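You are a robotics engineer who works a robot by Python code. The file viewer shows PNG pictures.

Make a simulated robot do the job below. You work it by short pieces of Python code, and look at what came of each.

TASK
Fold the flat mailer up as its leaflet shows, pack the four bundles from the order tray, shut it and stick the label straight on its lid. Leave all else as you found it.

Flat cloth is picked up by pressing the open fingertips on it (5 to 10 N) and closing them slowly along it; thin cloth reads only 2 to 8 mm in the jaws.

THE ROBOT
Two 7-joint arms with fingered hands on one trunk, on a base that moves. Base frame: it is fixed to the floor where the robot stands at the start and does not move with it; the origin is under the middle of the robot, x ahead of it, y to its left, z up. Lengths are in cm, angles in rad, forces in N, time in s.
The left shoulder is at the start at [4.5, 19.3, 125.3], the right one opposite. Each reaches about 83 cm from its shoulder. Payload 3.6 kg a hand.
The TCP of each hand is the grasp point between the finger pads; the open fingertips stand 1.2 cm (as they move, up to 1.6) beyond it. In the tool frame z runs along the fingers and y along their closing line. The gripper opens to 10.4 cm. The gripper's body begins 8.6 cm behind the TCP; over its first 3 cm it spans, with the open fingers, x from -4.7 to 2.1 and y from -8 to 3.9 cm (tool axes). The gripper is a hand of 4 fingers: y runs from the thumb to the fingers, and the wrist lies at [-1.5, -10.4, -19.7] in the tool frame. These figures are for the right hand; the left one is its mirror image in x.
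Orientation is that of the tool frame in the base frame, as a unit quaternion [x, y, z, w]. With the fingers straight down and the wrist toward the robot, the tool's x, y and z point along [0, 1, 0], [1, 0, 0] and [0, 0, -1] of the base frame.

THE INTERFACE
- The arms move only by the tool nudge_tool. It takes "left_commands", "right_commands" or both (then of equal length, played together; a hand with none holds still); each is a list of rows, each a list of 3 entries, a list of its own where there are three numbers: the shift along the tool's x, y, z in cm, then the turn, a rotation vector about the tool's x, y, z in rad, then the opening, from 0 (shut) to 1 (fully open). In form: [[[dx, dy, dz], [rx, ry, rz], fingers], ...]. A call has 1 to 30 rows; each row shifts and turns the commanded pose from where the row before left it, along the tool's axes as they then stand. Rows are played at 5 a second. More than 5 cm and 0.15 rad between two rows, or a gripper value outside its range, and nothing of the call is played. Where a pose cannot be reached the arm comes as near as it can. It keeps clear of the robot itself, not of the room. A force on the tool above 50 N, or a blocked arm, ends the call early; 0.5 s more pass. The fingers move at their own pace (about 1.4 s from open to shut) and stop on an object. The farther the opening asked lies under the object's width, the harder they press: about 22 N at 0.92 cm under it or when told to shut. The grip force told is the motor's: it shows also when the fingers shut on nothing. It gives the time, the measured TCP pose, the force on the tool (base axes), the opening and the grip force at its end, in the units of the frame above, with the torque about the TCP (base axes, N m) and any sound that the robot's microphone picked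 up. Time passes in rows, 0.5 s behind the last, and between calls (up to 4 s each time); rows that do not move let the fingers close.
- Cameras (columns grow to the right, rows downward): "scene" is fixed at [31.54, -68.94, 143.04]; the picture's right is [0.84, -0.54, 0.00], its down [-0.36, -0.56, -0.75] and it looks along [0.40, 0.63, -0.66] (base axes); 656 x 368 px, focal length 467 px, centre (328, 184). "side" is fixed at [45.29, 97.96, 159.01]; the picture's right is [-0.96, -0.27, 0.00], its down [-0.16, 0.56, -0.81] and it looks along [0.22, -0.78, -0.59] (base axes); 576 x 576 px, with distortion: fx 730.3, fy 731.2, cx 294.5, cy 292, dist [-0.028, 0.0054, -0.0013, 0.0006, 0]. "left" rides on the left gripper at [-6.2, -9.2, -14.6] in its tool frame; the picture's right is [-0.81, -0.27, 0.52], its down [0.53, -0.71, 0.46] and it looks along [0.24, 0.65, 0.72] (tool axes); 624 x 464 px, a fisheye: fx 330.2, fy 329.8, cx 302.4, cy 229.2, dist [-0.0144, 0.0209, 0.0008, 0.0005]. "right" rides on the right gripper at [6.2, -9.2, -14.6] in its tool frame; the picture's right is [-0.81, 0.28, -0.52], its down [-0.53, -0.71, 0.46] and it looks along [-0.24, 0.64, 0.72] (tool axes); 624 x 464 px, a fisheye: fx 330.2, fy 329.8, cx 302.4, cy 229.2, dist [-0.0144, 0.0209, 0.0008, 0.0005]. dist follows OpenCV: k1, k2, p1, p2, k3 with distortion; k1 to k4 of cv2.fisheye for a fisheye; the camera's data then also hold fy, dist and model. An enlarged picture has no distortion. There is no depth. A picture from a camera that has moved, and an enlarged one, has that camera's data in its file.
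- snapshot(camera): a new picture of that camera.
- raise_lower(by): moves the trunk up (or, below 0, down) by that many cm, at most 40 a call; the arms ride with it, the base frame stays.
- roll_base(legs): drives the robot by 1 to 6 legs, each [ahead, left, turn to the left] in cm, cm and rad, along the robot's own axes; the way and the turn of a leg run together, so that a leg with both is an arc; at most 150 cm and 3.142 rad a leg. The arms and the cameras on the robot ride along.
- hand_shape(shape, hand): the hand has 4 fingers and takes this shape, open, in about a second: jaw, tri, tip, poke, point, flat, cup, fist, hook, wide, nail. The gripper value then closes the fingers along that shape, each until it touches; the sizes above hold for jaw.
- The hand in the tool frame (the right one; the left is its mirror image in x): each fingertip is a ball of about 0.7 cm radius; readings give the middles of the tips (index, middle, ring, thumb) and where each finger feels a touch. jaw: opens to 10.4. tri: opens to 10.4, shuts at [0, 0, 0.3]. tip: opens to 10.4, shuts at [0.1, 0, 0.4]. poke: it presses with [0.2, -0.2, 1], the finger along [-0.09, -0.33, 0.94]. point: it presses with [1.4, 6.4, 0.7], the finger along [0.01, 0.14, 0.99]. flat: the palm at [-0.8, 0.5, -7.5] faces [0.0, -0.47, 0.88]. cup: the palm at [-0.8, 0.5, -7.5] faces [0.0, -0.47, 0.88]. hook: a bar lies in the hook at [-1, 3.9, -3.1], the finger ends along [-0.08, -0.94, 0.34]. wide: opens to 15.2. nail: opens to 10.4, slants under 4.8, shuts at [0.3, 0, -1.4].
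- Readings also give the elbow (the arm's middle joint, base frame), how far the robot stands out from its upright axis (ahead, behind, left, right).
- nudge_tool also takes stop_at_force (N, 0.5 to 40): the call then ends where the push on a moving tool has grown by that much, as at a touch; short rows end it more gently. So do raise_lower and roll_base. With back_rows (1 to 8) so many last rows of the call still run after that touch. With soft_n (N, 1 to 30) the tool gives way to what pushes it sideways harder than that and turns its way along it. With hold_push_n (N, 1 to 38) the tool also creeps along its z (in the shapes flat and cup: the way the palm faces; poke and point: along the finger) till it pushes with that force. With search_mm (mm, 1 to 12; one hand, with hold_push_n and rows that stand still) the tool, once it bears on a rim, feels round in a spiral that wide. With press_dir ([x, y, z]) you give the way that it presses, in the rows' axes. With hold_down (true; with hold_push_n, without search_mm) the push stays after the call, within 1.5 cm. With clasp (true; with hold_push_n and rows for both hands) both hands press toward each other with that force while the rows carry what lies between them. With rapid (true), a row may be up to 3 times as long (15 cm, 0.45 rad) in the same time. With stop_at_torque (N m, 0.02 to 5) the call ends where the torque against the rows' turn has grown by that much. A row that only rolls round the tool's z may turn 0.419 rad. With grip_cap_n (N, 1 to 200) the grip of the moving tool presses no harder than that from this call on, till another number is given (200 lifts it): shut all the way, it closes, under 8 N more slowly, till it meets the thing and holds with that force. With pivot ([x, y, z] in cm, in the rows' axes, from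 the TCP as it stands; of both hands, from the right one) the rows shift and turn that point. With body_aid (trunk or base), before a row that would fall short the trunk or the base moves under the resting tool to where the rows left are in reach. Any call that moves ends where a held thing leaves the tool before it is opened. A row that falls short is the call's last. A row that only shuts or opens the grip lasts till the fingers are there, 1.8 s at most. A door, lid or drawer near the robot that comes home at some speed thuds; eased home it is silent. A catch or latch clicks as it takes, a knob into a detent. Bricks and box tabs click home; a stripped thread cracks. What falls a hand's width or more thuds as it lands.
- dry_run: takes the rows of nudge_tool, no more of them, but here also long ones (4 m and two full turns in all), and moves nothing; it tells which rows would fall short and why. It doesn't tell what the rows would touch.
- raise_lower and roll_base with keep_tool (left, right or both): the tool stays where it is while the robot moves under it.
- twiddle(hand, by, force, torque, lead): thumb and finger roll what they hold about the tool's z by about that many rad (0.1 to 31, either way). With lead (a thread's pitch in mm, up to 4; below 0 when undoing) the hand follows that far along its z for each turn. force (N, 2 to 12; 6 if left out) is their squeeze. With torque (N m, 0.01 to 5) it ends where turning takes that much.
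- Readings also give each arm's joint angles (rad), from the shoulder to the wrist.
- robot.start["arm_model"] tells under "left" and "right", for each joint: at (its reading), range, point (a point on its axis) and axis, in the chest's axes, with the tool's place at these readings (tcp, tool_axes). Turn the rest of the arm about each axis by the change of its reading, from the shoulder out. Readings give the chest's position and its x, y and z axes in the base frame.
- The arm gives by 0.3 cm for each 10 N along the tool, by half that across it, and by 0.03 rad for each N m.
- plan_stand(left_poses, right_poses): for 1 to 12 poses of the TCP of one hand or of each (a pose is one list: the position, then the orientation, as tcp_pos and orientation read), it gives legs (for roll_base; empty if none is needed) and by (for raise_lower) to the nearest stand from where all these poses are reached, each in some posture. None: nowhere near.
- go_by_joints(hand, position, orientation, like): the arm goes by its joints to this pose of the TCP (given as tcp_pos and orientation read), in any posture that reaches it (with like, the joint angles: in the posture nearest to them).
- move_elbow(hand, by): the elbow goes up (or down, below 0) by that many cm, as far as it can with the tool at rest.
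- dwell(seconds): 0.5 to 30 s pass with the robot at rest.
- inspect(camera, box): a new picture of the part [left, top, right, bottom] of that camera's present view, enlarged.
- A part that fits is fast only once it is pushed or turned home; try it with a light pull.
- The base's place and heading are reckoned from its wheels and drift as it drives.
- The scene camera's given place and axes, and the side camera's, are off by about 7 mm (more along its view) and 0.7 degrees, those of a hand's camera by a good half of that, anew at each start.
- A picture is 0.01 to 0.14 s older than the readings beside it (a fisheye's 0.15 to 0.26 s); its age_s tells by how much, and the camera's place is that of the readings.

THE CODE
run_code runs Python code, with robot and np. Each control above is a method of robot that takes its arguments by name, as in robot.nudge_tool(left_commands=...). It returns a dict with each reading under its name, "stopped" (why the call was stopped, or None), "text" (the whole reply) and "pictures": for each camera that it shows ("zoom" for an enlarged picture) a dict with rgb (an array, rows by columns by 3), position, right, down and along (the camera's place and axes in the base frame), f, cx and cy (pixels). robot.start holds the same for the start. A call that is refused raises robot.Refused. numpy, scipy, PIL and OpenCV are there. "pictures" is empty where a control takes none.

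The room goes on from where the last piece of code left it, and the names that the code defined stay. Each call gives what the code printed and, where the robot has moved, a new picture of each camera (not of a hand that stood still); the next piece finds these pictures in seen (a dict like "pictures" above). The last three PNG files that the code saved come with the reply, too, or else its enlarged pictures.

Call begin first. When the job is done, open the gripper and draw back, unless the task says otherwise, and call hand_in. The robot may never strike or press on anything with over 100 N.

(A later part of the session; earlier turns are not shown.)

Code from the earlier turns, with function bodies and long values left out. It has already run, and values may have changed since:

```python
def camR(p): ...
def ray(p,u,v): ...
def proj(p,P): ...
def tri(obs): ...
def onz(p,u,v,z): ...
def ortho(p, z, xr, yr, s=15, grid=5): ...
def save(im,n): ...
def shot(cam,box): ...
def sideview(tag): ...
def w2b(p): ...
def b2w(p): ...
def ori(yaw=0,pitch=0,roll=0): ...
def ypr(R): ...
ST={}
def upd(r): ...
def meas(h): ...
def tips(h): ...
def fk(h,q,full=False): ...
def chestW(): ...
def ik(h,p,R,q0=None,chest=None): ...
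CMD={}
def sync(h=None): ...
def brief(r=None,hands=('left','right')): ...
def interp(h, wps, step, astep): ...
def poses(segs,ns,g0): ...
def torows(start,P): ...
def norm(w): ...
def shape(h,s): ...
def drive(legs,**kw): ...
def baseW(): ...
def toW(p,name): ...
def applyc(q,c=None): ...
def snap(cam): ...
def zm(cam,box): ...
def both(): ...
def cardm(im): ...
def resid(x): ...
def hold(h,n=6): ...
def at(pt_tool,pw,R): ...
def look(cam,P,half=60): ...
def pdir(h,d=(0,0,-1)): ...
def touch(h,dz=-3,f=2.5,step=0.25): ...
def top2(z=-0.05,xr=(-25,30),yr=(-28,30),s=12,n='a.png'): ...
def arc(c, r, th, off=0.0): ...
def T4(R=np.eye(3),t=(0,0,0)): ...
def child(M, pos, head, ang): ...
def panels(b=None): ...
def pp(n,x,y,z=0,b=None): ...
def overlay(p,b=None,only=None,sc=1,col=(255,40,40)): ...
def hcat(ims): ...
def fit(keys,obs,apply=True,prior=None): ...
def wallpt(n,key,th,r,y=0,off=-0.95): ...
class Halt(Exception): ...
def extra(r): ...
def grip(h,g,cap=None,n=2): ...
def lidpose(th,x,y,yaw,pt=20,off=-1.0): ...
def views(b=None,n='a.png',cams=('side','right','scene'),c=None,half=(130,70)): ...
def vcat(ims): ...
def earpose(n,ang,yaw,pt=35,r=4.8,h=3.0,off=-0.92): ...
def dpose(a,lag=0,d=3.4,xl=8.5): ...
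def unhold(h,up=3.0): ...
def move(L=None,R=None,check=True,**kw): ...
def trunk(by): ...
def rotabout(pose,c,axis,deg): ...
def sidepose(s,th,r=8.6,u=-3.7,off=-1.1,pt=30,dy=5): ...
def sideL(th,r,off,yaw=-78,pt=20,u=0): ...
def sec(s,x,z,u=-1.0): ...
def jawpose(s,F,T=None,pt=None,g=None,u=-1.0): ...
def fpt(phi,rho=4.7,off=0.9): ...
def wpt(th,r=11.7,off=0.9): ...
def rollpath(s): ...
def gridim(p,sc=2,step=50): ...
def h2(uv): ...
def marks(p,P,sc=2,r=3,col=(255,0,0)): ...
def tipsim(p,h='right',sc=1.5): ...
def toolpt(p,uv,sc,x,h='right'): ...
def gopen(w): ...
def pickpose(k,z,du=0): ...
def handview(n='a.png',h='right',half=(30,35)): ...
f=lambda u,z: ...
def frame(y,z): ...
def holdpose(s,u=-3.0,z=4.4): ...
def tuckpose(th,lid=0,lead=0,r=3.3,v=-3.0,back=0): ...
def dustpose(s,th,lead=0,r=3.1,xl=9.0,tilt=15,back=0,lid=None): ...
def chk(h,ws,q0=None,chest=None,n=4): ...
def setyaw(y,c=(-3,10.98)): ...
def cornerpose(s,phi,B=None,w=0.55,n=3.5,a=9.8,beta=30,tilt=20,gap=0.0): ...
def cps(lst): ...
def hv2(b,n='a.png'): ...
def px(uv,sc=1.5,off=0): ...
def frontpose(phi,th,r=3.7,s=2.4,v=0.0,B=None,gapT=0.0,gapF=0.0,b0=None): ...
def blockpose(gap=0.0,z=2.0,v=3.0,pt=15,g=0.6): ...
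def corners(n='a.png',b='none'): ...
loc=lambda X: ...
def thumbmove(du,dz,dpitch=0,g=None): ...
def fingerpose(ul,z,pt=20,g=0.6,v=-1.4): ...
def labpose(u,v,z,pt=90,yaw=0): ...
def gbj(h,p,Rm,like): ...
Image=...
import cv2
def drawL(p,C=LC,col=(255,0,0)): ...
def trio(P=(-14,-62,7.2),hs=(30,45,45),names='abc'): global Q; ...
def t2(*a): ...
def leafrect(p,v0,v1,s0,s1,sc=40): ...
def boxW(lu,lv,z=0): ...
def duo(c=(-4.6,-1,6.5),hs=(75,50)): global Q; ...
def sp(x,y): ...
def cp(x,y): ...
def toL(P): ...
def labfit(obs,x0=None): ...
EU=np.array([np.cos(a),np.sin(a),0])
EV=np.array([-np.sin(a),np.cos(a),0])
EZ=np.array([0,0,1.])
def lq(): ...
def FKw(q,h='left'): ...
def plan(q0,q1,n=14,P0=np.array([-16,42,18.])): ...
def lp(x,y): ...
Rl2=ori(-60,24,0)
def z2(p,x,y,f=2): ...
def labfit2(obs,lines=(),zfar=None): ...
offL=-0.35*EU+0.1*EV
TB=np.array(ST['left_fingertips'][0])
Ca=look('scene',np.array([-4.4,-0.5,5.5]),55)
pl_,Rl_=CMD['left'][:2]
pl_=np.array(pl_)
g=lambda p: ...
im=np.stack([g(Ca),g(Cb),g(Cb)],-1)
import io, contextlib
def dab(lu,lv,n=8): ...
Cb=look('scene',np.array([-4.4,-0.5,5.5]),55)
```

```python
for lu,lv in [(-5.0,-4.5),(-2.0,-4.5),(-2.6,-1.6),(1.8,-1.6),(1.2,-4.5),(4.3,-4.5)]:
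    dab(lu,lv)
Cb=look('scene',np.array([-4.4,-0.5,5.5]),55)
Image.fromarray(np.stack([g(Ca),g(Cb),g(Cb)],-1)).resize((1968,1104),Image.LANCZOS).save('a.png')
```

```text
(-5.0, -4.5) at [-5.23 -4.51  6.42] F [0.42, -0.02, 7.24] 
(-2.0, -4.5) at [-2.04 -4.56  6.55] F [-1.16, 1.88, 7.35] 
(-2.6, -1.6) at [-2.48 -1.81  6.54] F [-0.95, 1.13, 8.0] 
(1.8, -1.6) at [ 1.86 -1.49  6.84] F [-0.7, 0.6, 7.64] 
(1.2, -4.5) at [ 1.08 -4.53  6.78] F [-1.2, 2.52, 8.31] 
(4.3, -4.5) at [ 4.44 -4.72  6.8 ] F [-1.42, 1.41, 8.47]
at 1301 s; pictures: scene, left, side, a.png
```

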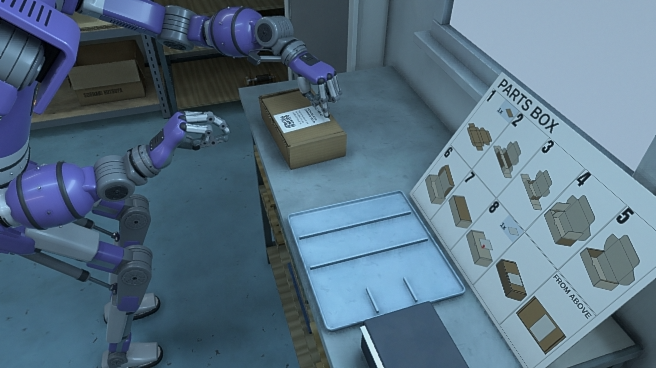

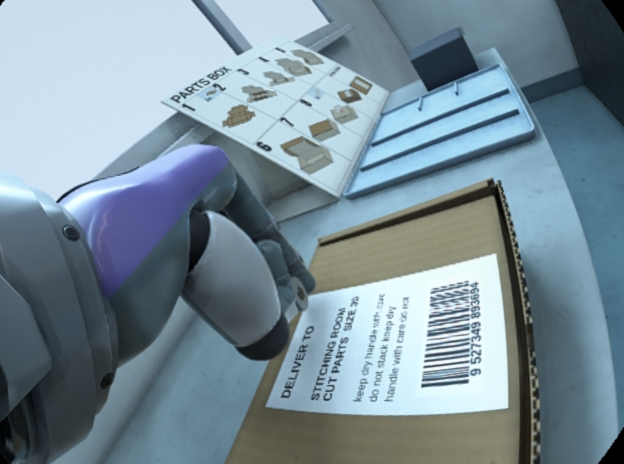

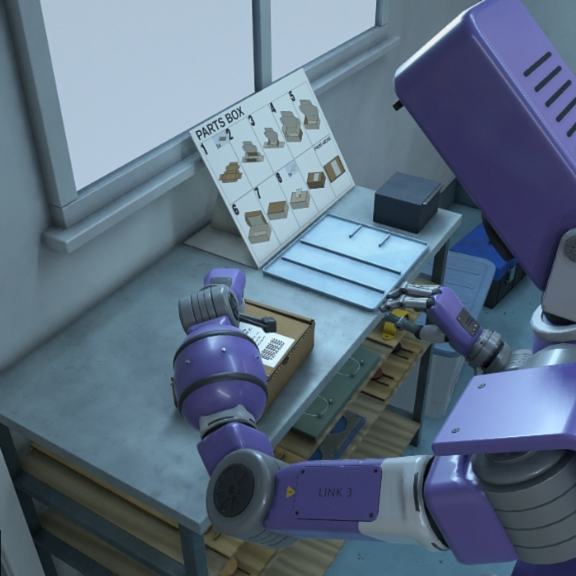

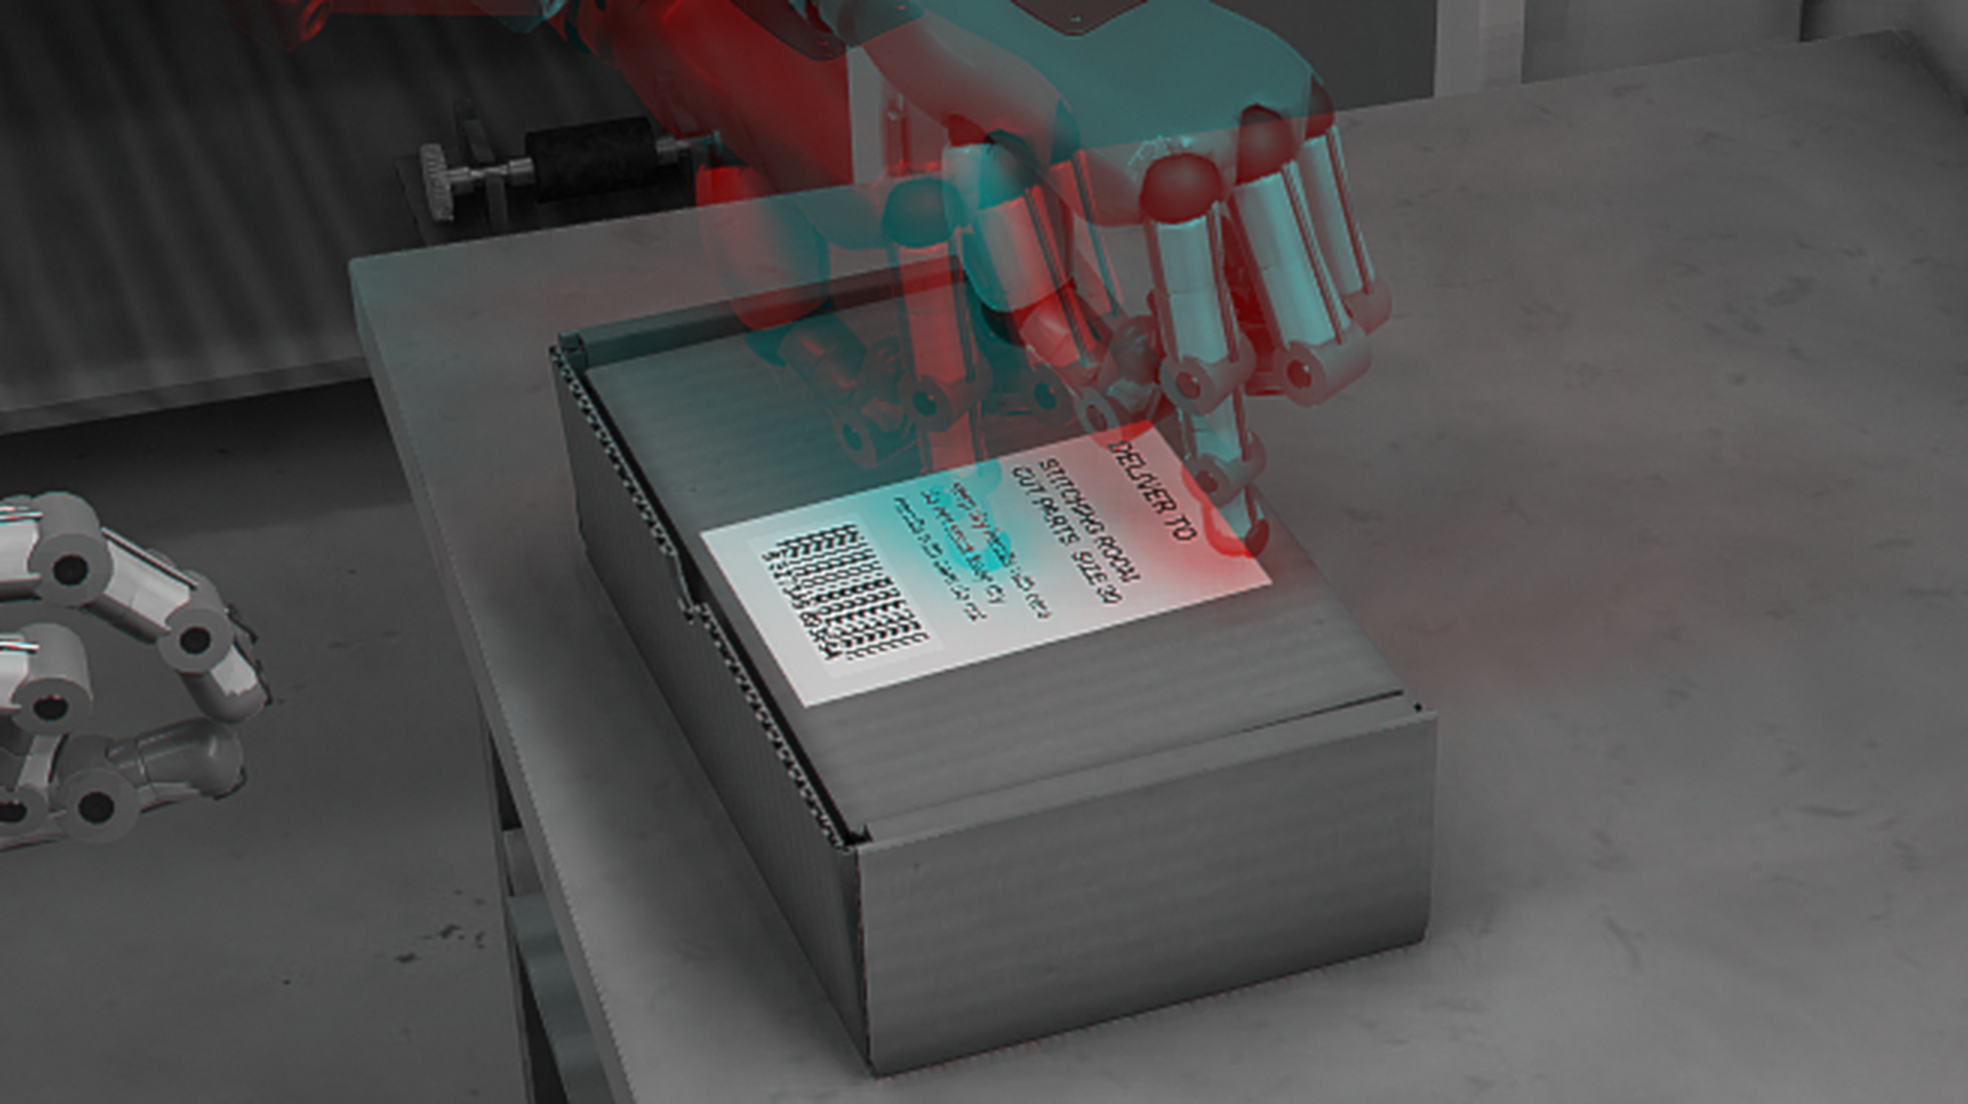

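```python
p,R=CMD['left'][:2]
move(L=(np.array(p)+3*EZ,R),step=1.0)
move(L=(np.array([1,6,11.5]),ori(-60,35,0)),step=1.5,still=1)
A1=look('left',boxW(-0.4,-1.6,6.2),135)
A2=look('left',boxW(-4.5,2.2,6.0),45)
A3=look('left',boxW(4.0,2.2,6.3),45)
for p,n in [(A1,'a'),(A2,'b'),(A3,'c')]:
    Image.fromarray(p['rgb']).resize((1000,1000),Image.LANCZOS).save(n+'.png')
```

```text
L [-0.03 -3.95 11.15] ypr [-60.  24.   0.] F [-0.   0.4  0.3] w 0.0 gf 0.1 dcmd [ 0.2  -0.06  0.02] 
L [ 1.01  5.91 11.59] ypr [-60.  35.   0.] F [-0.8  0.4  0.1] w 0.0 gf 0.1 dcmd [-0.01  0.09 -0.09]
at 1304 s; pictures: scene, left, side, a.png, b.png, c.png
```

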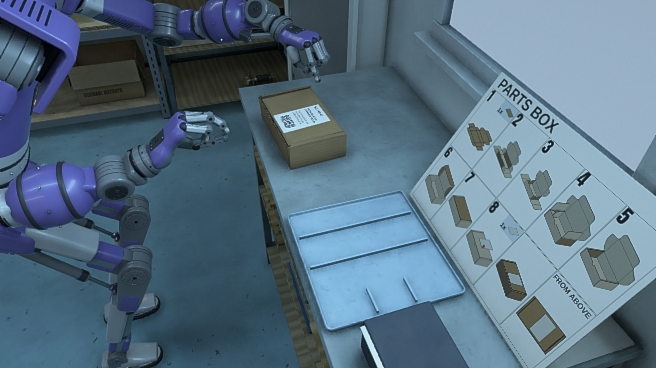

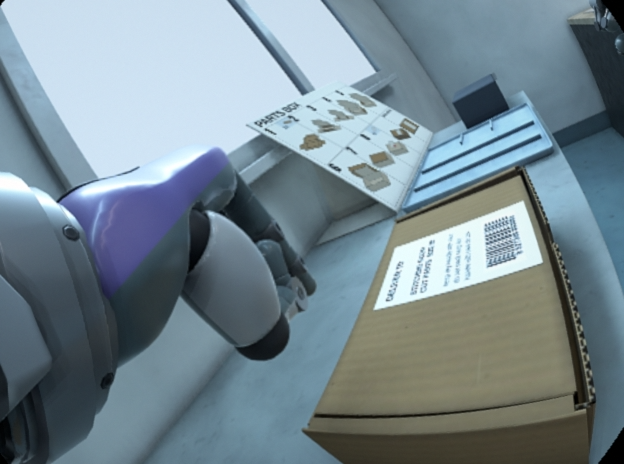

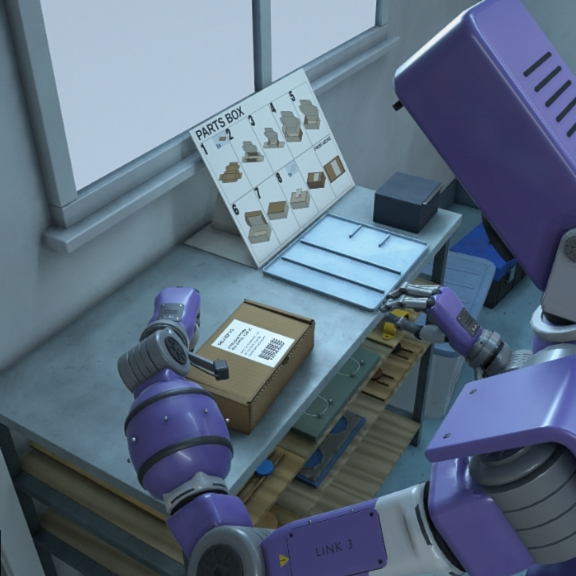

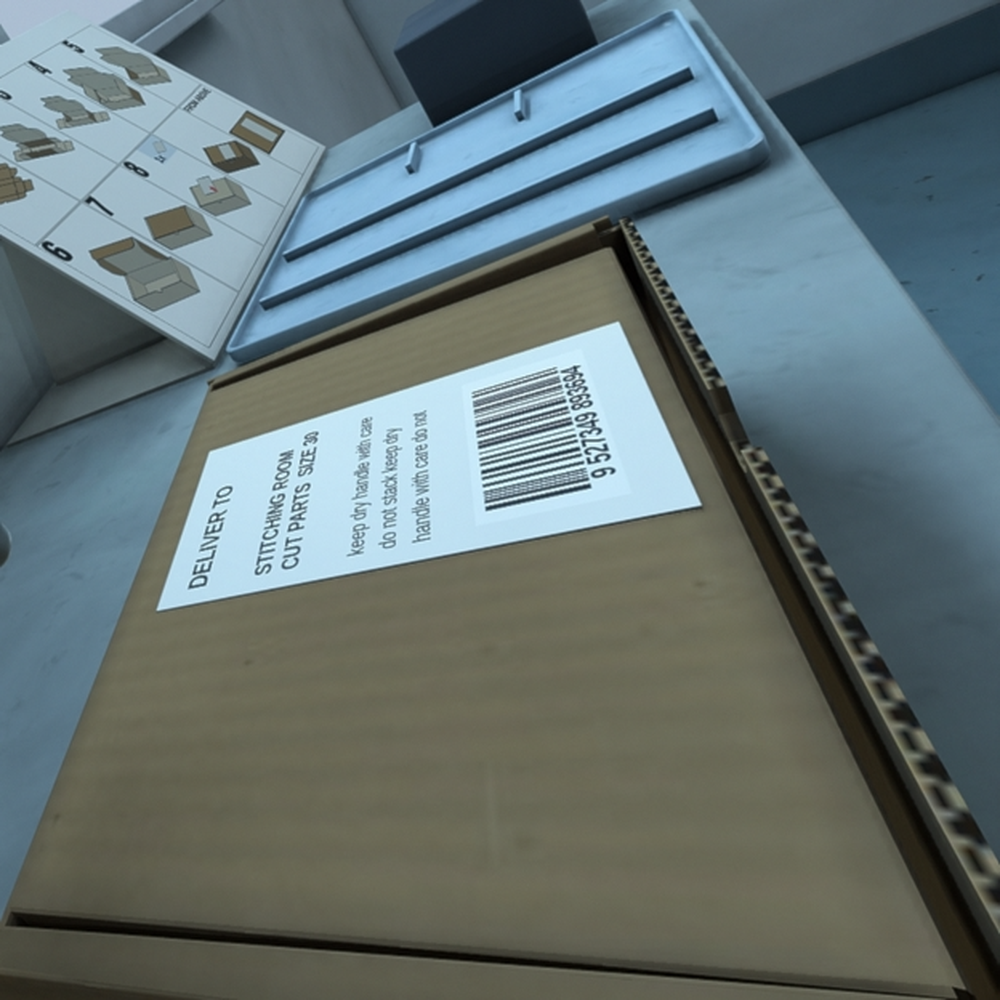

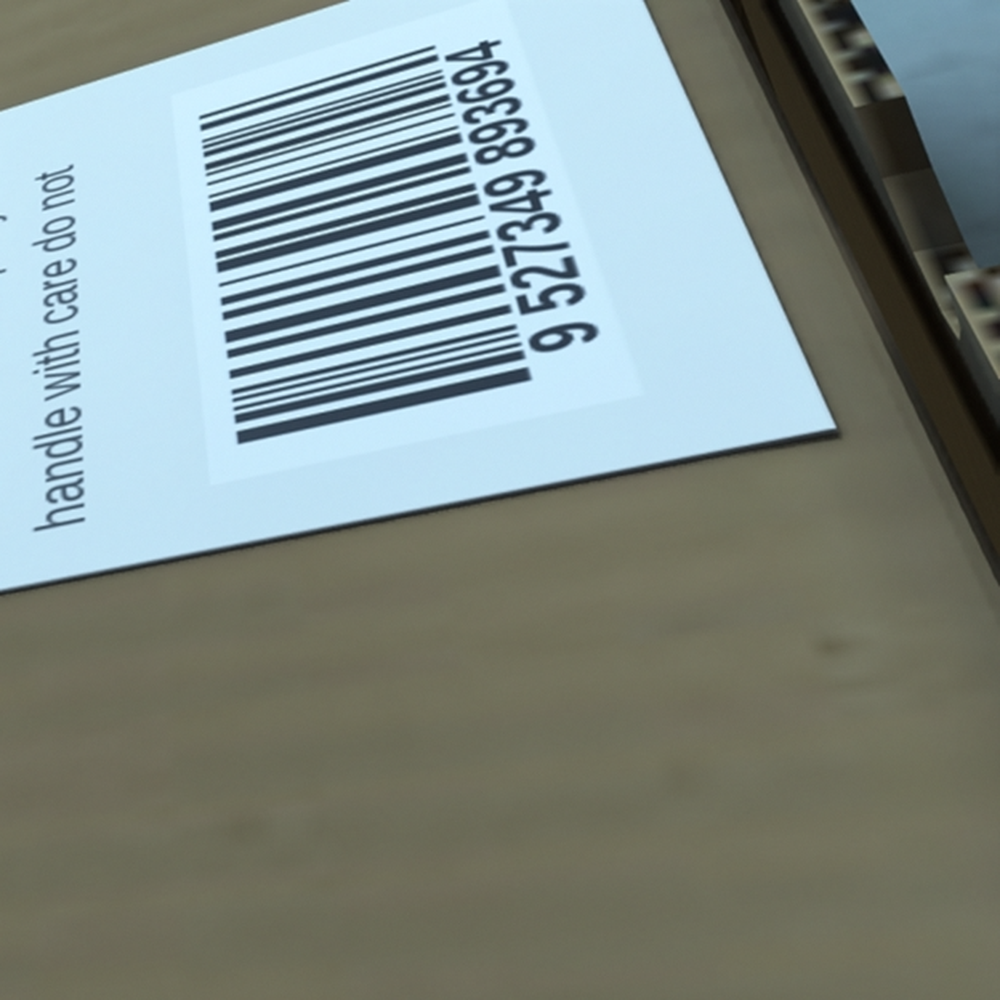

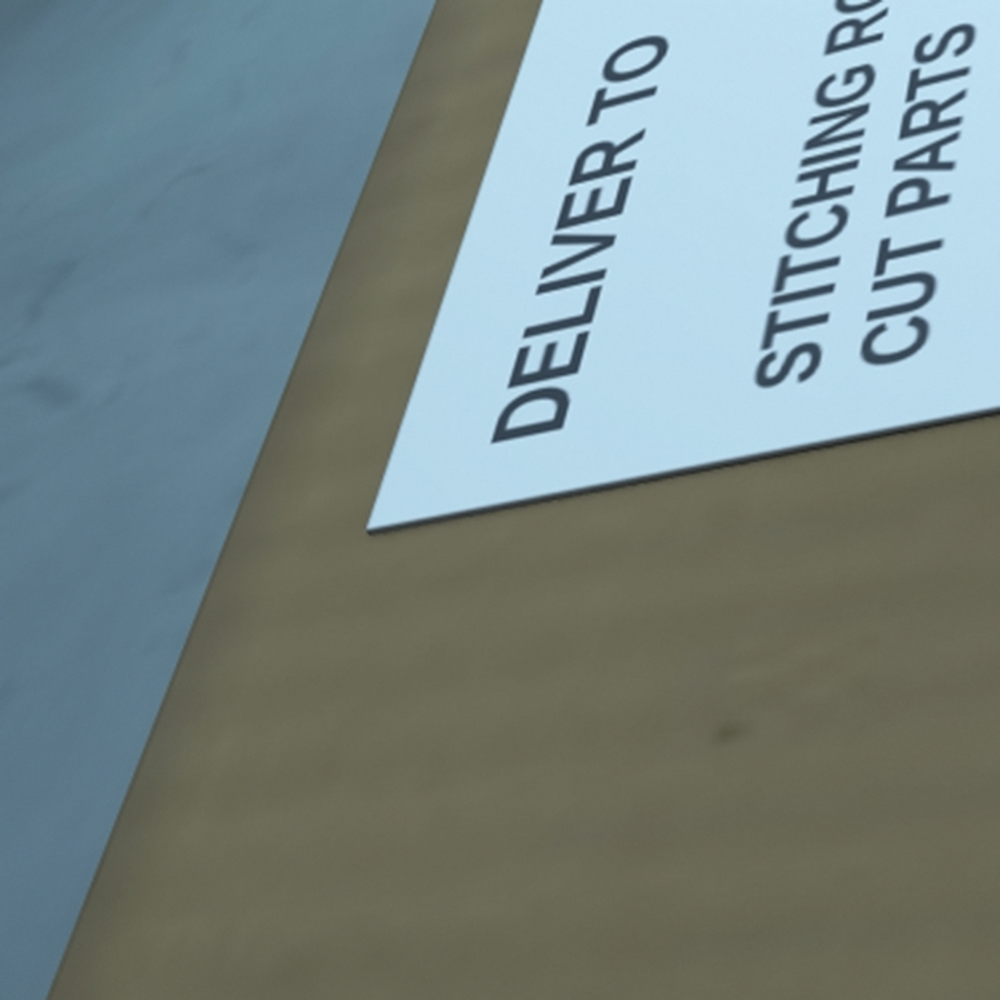

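```python
Rl3=ori(-55,38,0)
c=boxW(-0.4,-1.6)+offL
move(L=[(at(TB,c+9.5*EZ,Rl3),Rl3),(at(TB,c+7.4*EZ,Rl3),Rl3)],step=1.2,still=1)
touch('left',dz=-1.0,f=1.8,step=0.12)
Ca2=look('scene',np.array([-4.4,-0.5,5.5]),55)
p,R=CMD['left'][:2]; p=np.array(p)
d=0.8*EU-0.6*EV
for k in range(1,5):
    try: move(L=(p+d*0.25*k-0.04*EZ,R),step=0.1,still=3)
    except Halt as e: print('halt'); sync(); break
    print('   mean',ST.get('left_mean force'),'tip',toL(tips('left')[0]))
Cb=look('scene',np.array([-4.4,-0.5,5.5]),55)
Image.fromarray(np.stack([g(Ca2),g(Cb),g(Cb)],-1)).resize((1968,1104),Image.LANCZOS).save('a.png')
```

```text
L [-4.99 -1.62  7.62] ypr [-55.  38.  -0.] F [ 0.9  0.6 -0.4] w 0.0 gf 0.1 dcmd [-0.07  0.3  -0.01] 
  >> stopped in row 9 (left hand): the force on the tool changed by as much as was asked; the commanded pose now lies on the row's line, as far along as the tool got
STOPPED: stopped in row 9 (left hand): the force on the tool changed by as much as was asked; the commanded pose now lies on the row's line, as far along as the tool got
L [-5.09 -1.19  6.88] ypr [-55.  38.  -0.] F [-0.5 -0.5  0.4] w 0.0 gf 0.1 dcmd [0. 0. 0.] {'touch': [[-0.16, -0.26, 0.76], None, None, None]}
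L [-4.82 -1.35  6.89] ypr [-55.  38.  -0.] F [-0.2  0.   0.5] w 0.0 gf 0.0 dcmd [-0.06  0.02 -0.05] {'touch': [[-0.19, -0.18, 0.78], None, None, None]}
   mean [-0.22, 0.1, 0.48] tip [-0.38 -1.71  6.79]
L [-4.58 -1.44  6.84] ypr [-55.  38.  -0.] F [-1.1 -0.2  2.6] w 0.0 gf 0.1 dcmd [-0.08 -0.02  0.  ] {'touch': [[-0.19, -0.29, 0.75], None, None, None]}
   mean [-1.12, 0.1, 2.59] tip [-0.35 -1.59  6.56]
L [-4.28 -1.43  6.85] ypr [-55.  38.  -0.] F [-1.2  1.   2.7] w 0.0 gf 0.0 dcmd [-0.18 -0.17 -0.01] {'touch': [[-0.22, -0.23, 0.79], None, None, None]}
   mean [-0.85, 1.27, 2.67] tip [ 0.15 -1.8   6.79]
L [-4.14 -1.79  6.82] ypr [-55.  38.  -0.] F [-0.5  0.3  1. ] w 0.0 gf 0.0 dcmd [-0.1   0.07  0.02] {'touch': [[-0.08, 0.02, 0.95], None, None, None]}
   mean [-0.37, 0.46, 0.98] tip [ 0.27 -2.4   6.74]
at 1315 s; pictures: scene, left, side, a.png
```

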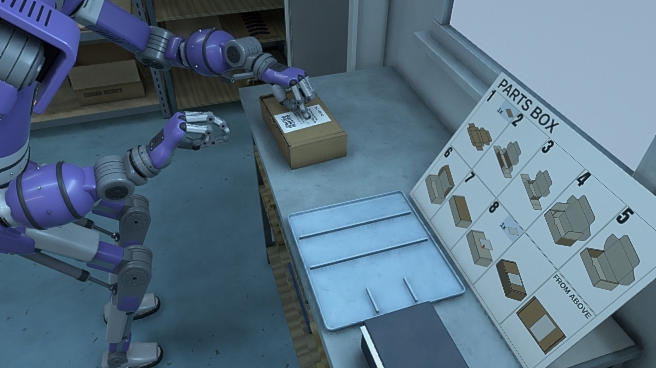

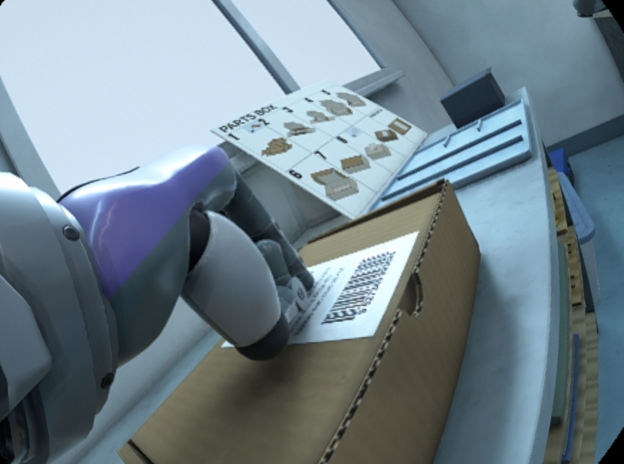

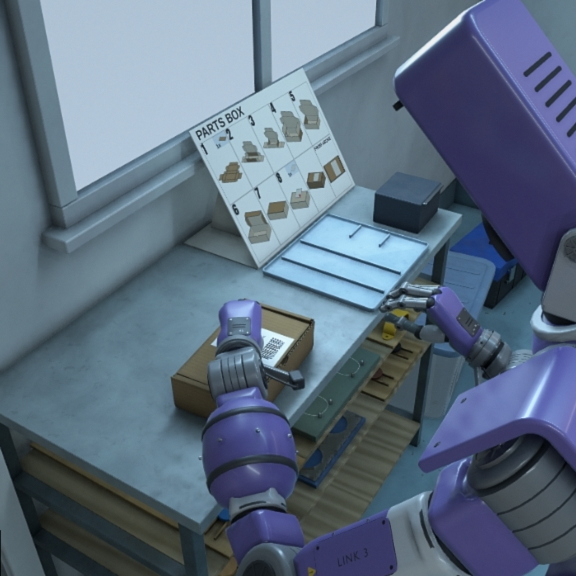

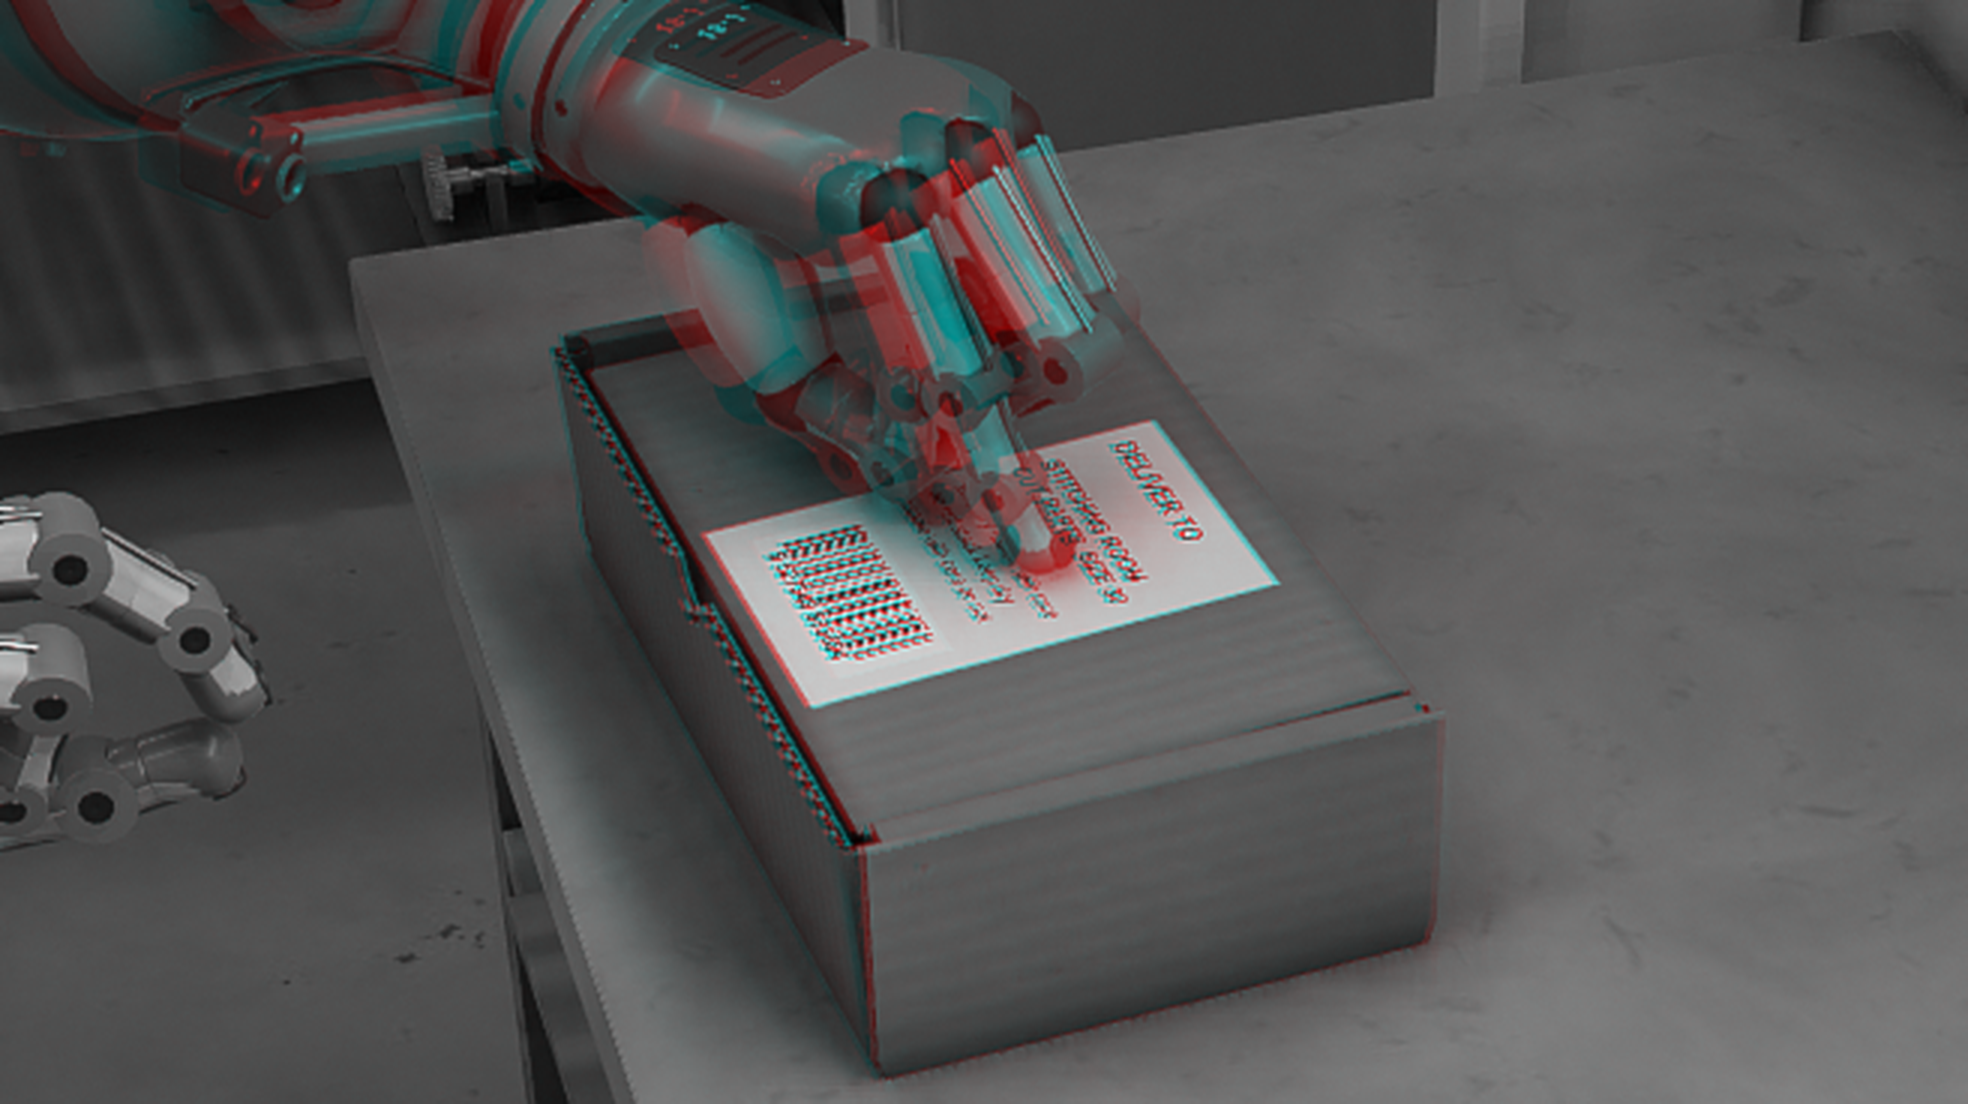

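```python
p,R=CMD['left'][:2]
try: move(L=(np.array(p)+4*EZ,R),step=0.5)
except Halt: 
    sync(); p,R=CMD['left'][:2]; move(L=(np.array(p)+4*EZ,R),step=0.8)
move(L=[(np.array([-3,14,16.]),ori(-45,38,0)),(np.array([-10,26,17.]),ori(-20,40,0))],step=2.5)
drive([[-18,0,0]])
shape('left','jaw'); shape('right','jaw')
grip('left',1.0); grip('right',1.0,cap=200)
r=robot.dwell(seconds=5); upd(r)
brief()
duo((-4.4,-0.5,5.5),(85,55))
f1=robot.snapshot(camera='scene')['pictures']['scene']['rgb']; f2=robot.snapshot(camera='side')['pictures']['side']['rgb']
s1=robot.start['pictures']['scene']['rgb']; s2=robot.start['pictures']['side']['rgb']
top=np.hstack([s1,f1]); bot=np.hstack([s2,f2]); bot=np.pad(bot,((0,0),(0,top.shape[1]-bot.shape[1]),(0,0)))
Image.fromarray(np.vstack([top,bot])).save('c.png')
```

```text
L [-4.3  -1.86 10.58] ypr [-55.  38.  -0.] F [-0.4 -0.5  0.1] w 0.0 gf 0.0 dcmd [0.06 0.13 0.26] 
L [-9.87 26.1  17.21] ypr [-20.  40.  -0.] F [ 0.   0.2 -0.5] w 0.0 gf 0.1 dcmd [-0.13 -0.1  -0.21] 
[5.28, 42.86, -0.268] None
L [-27.74  26.36  17.28] ypr [-20.  40.  -0.] F [ 0.1  0.2 -0.1] w 10.12 gf 0.0 dcmd [ 0.03 -0.    0.01] 
R [-41.82 -11.81  13.06] ypr [ 0. 75.  0.] F [ 0.  -0.1  0.1] w 9.83 gf 0.0 dcmd [ 0.03 -0.    0.02] 
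L [-27.74  26.36  17.28] ypr [-20.  40.  -0.] F [0.  0.1 0. ] w 10.12 gf 0.0 dcmd [ 0.03 -0.    0.01] 
R [-41.82 -11.81  13.06] ypr [ 0. 75.  0.] F [0.1 0.  0. ] w 9.83 gf 0.0 dcmd [ 0.03 -0.    0.02] 
{'side': (576, 576, 3), 'scene': (368, 656, 3)}
at 1330 s; pictures: scene, right, left, side, a.png, b.png, c.png
```

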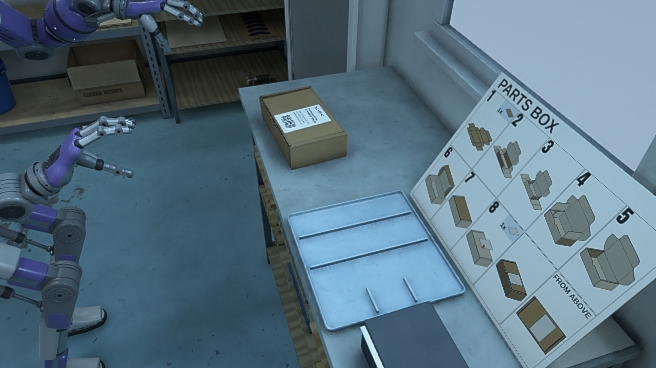

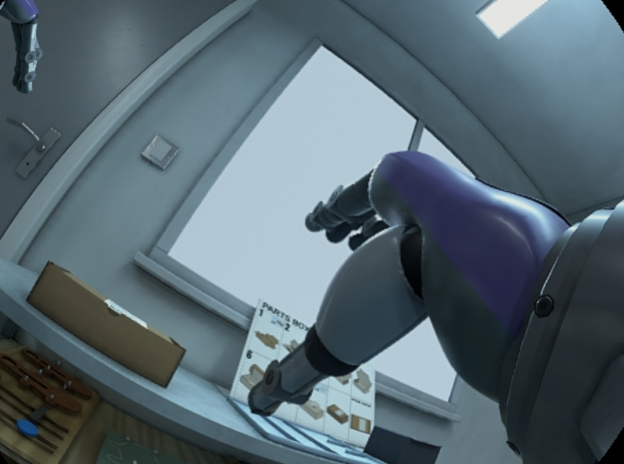

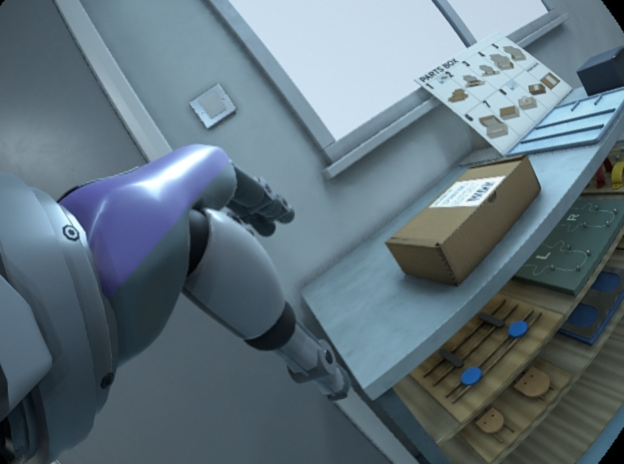

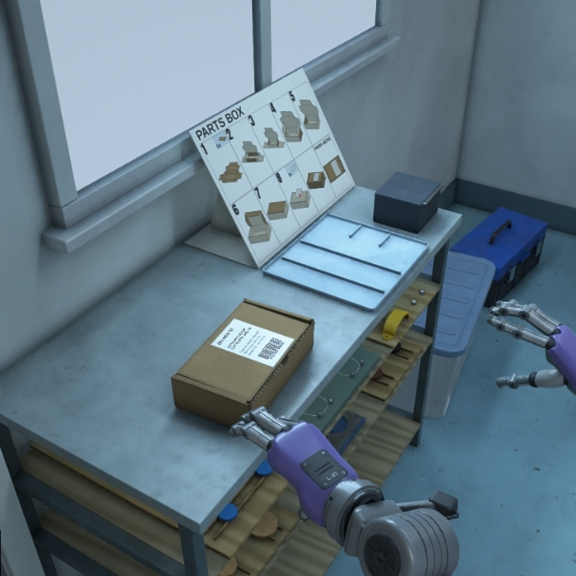

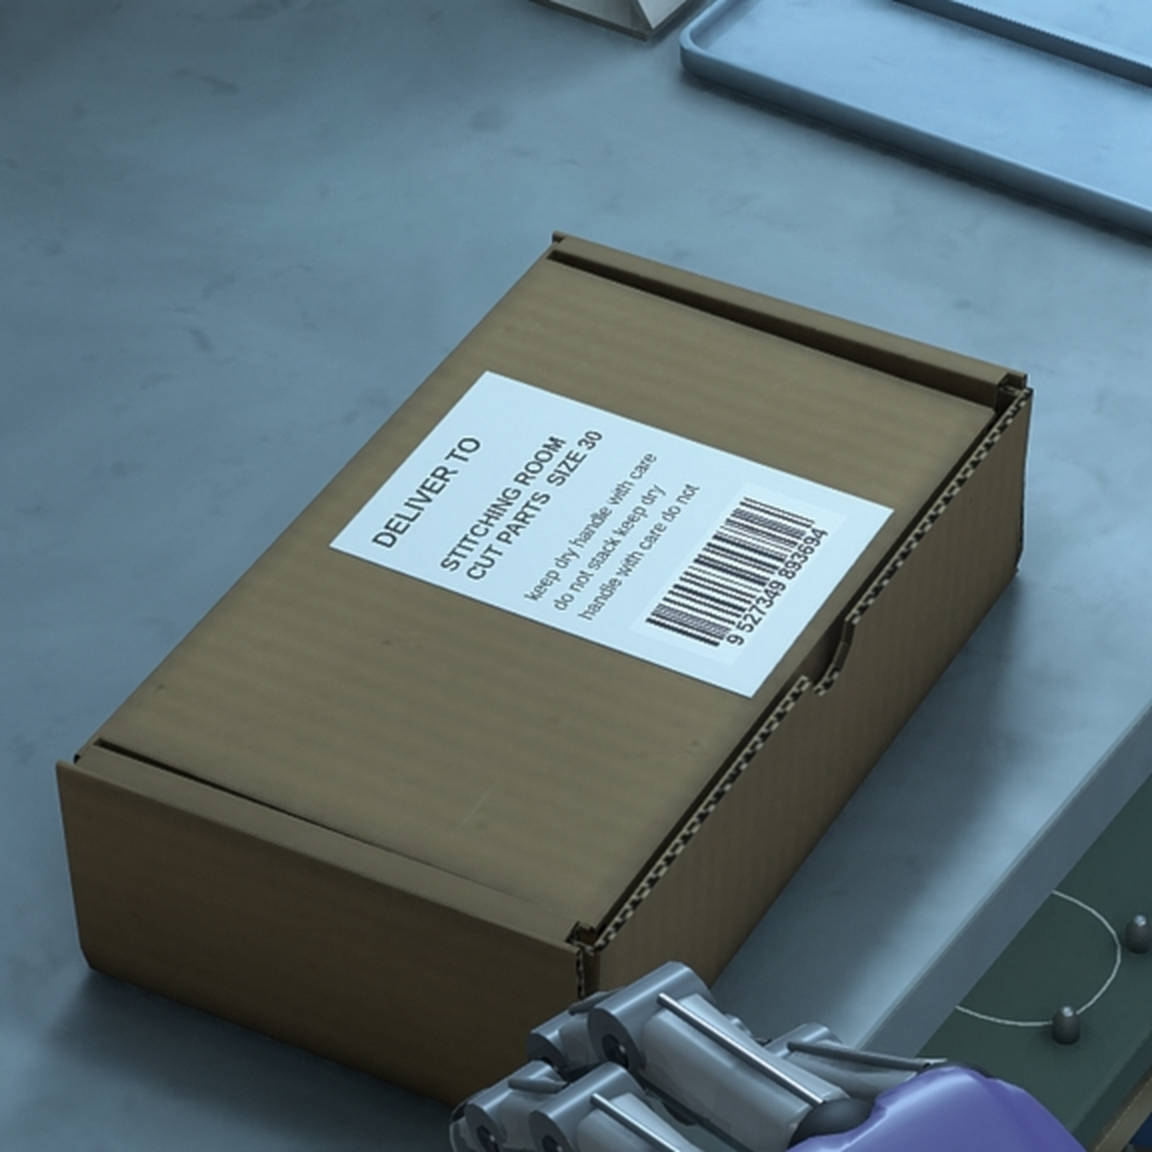

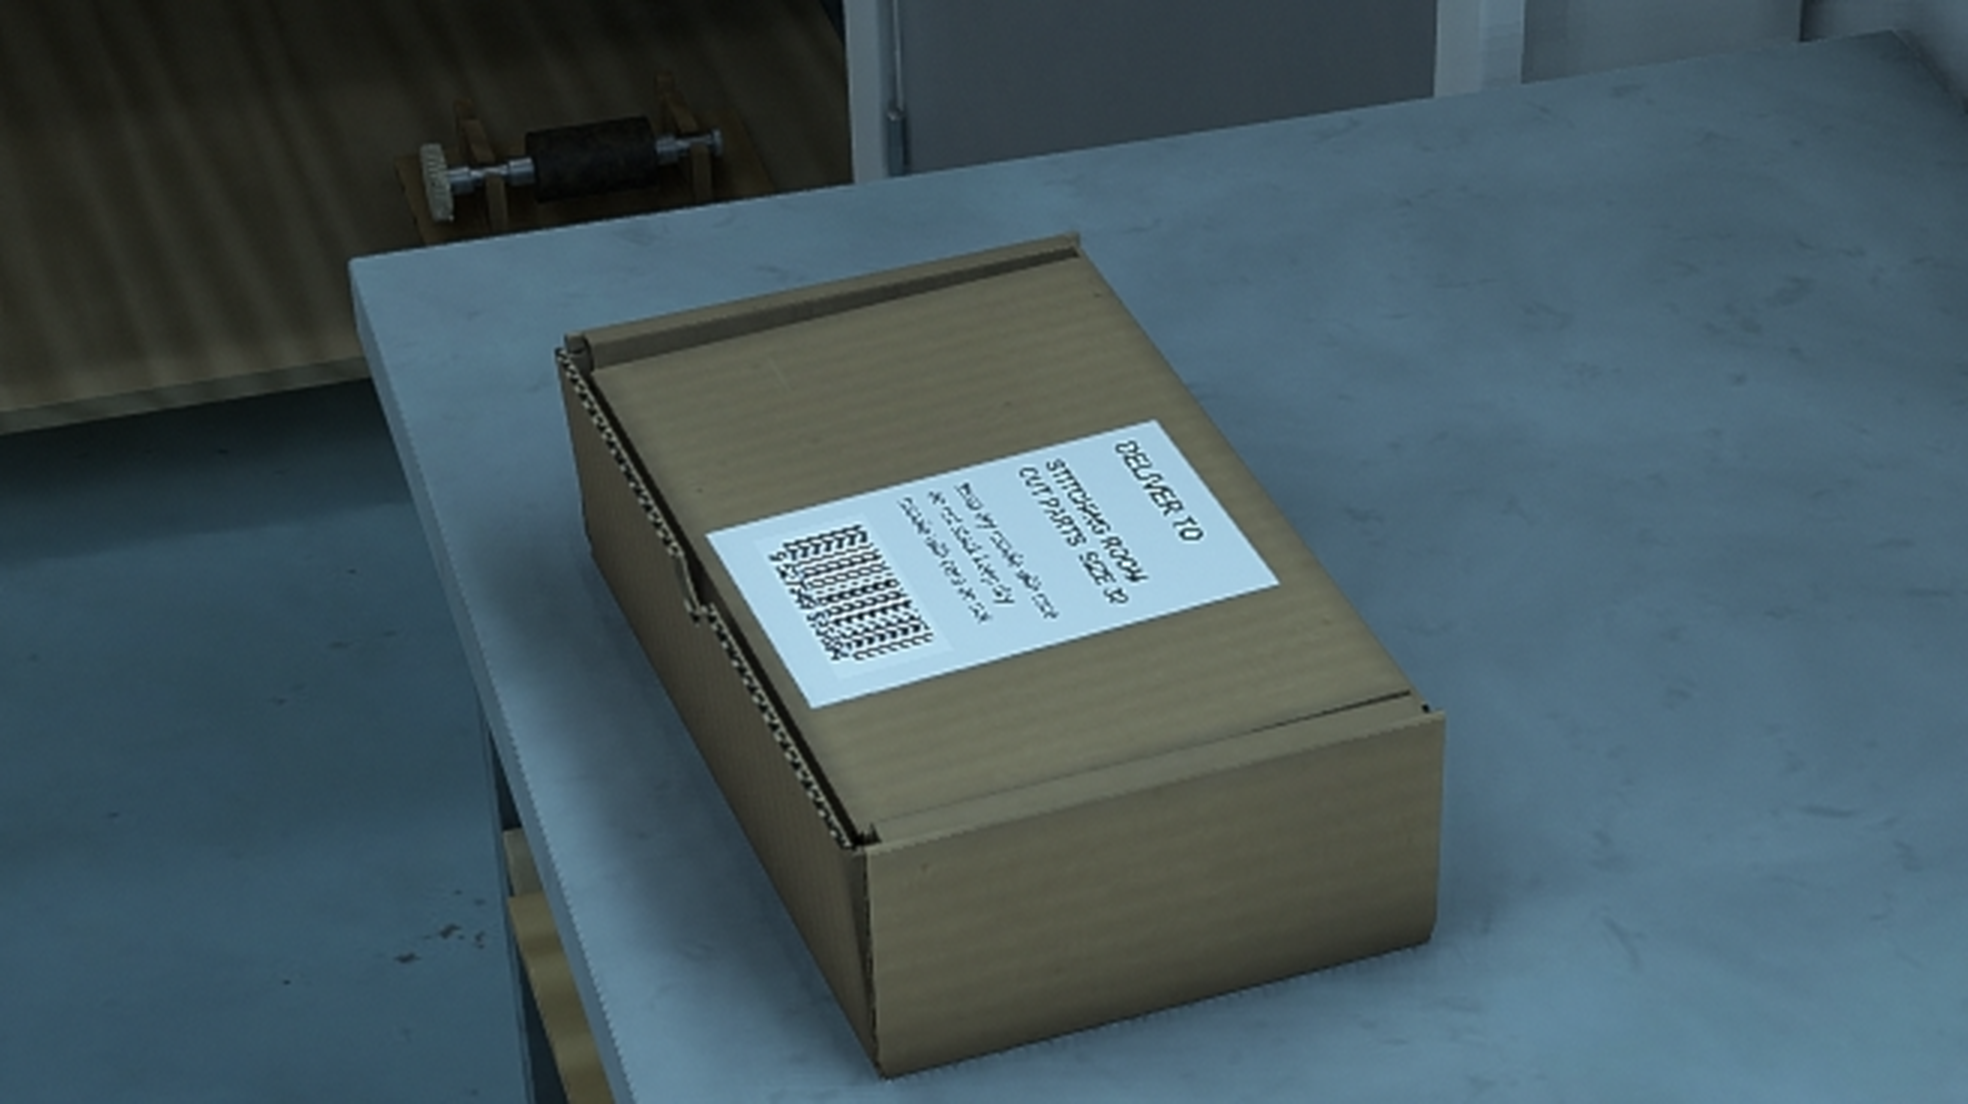

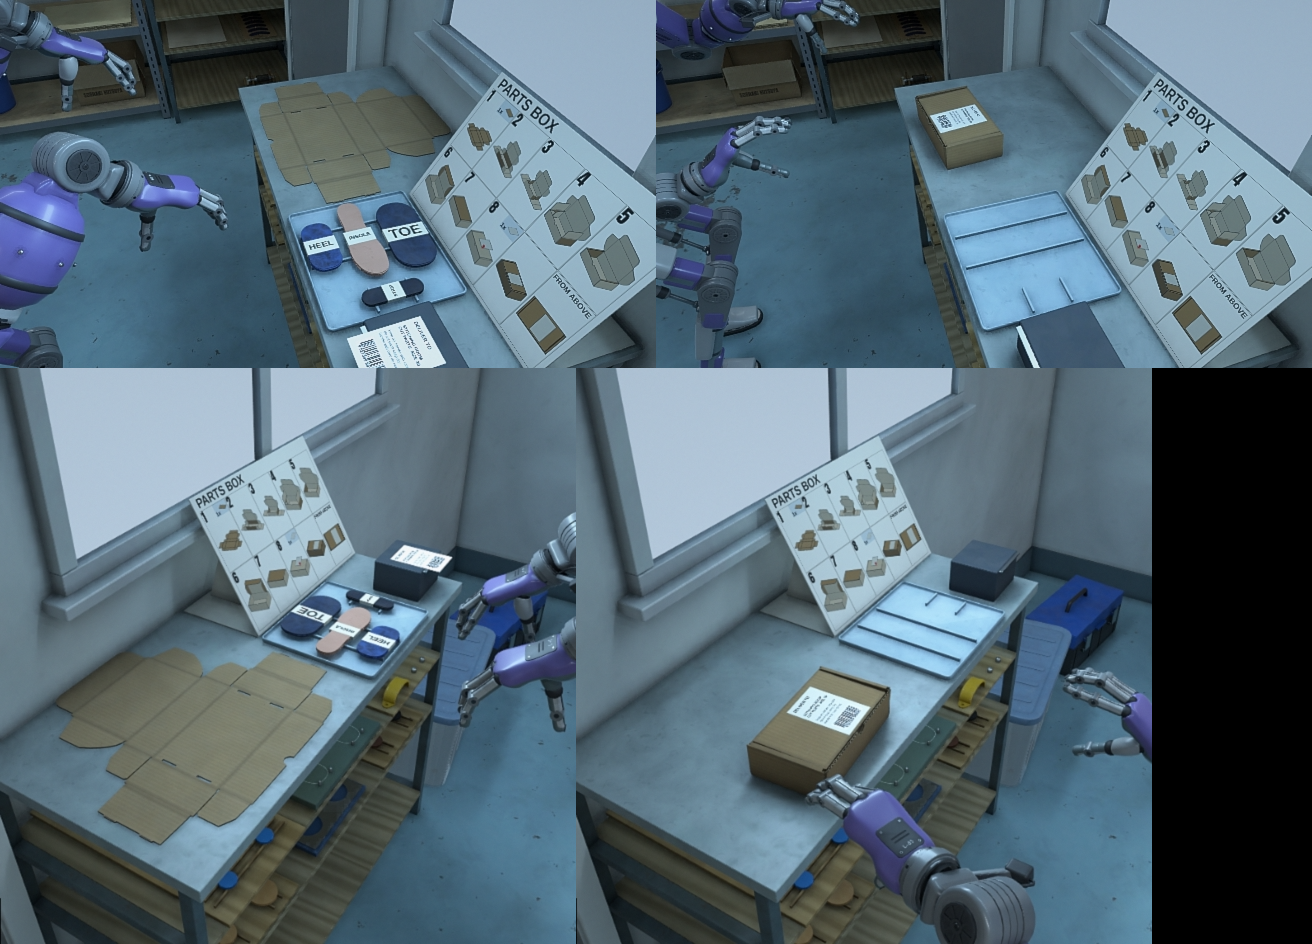

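Request:
hand_in()

```text
Handed in.
```

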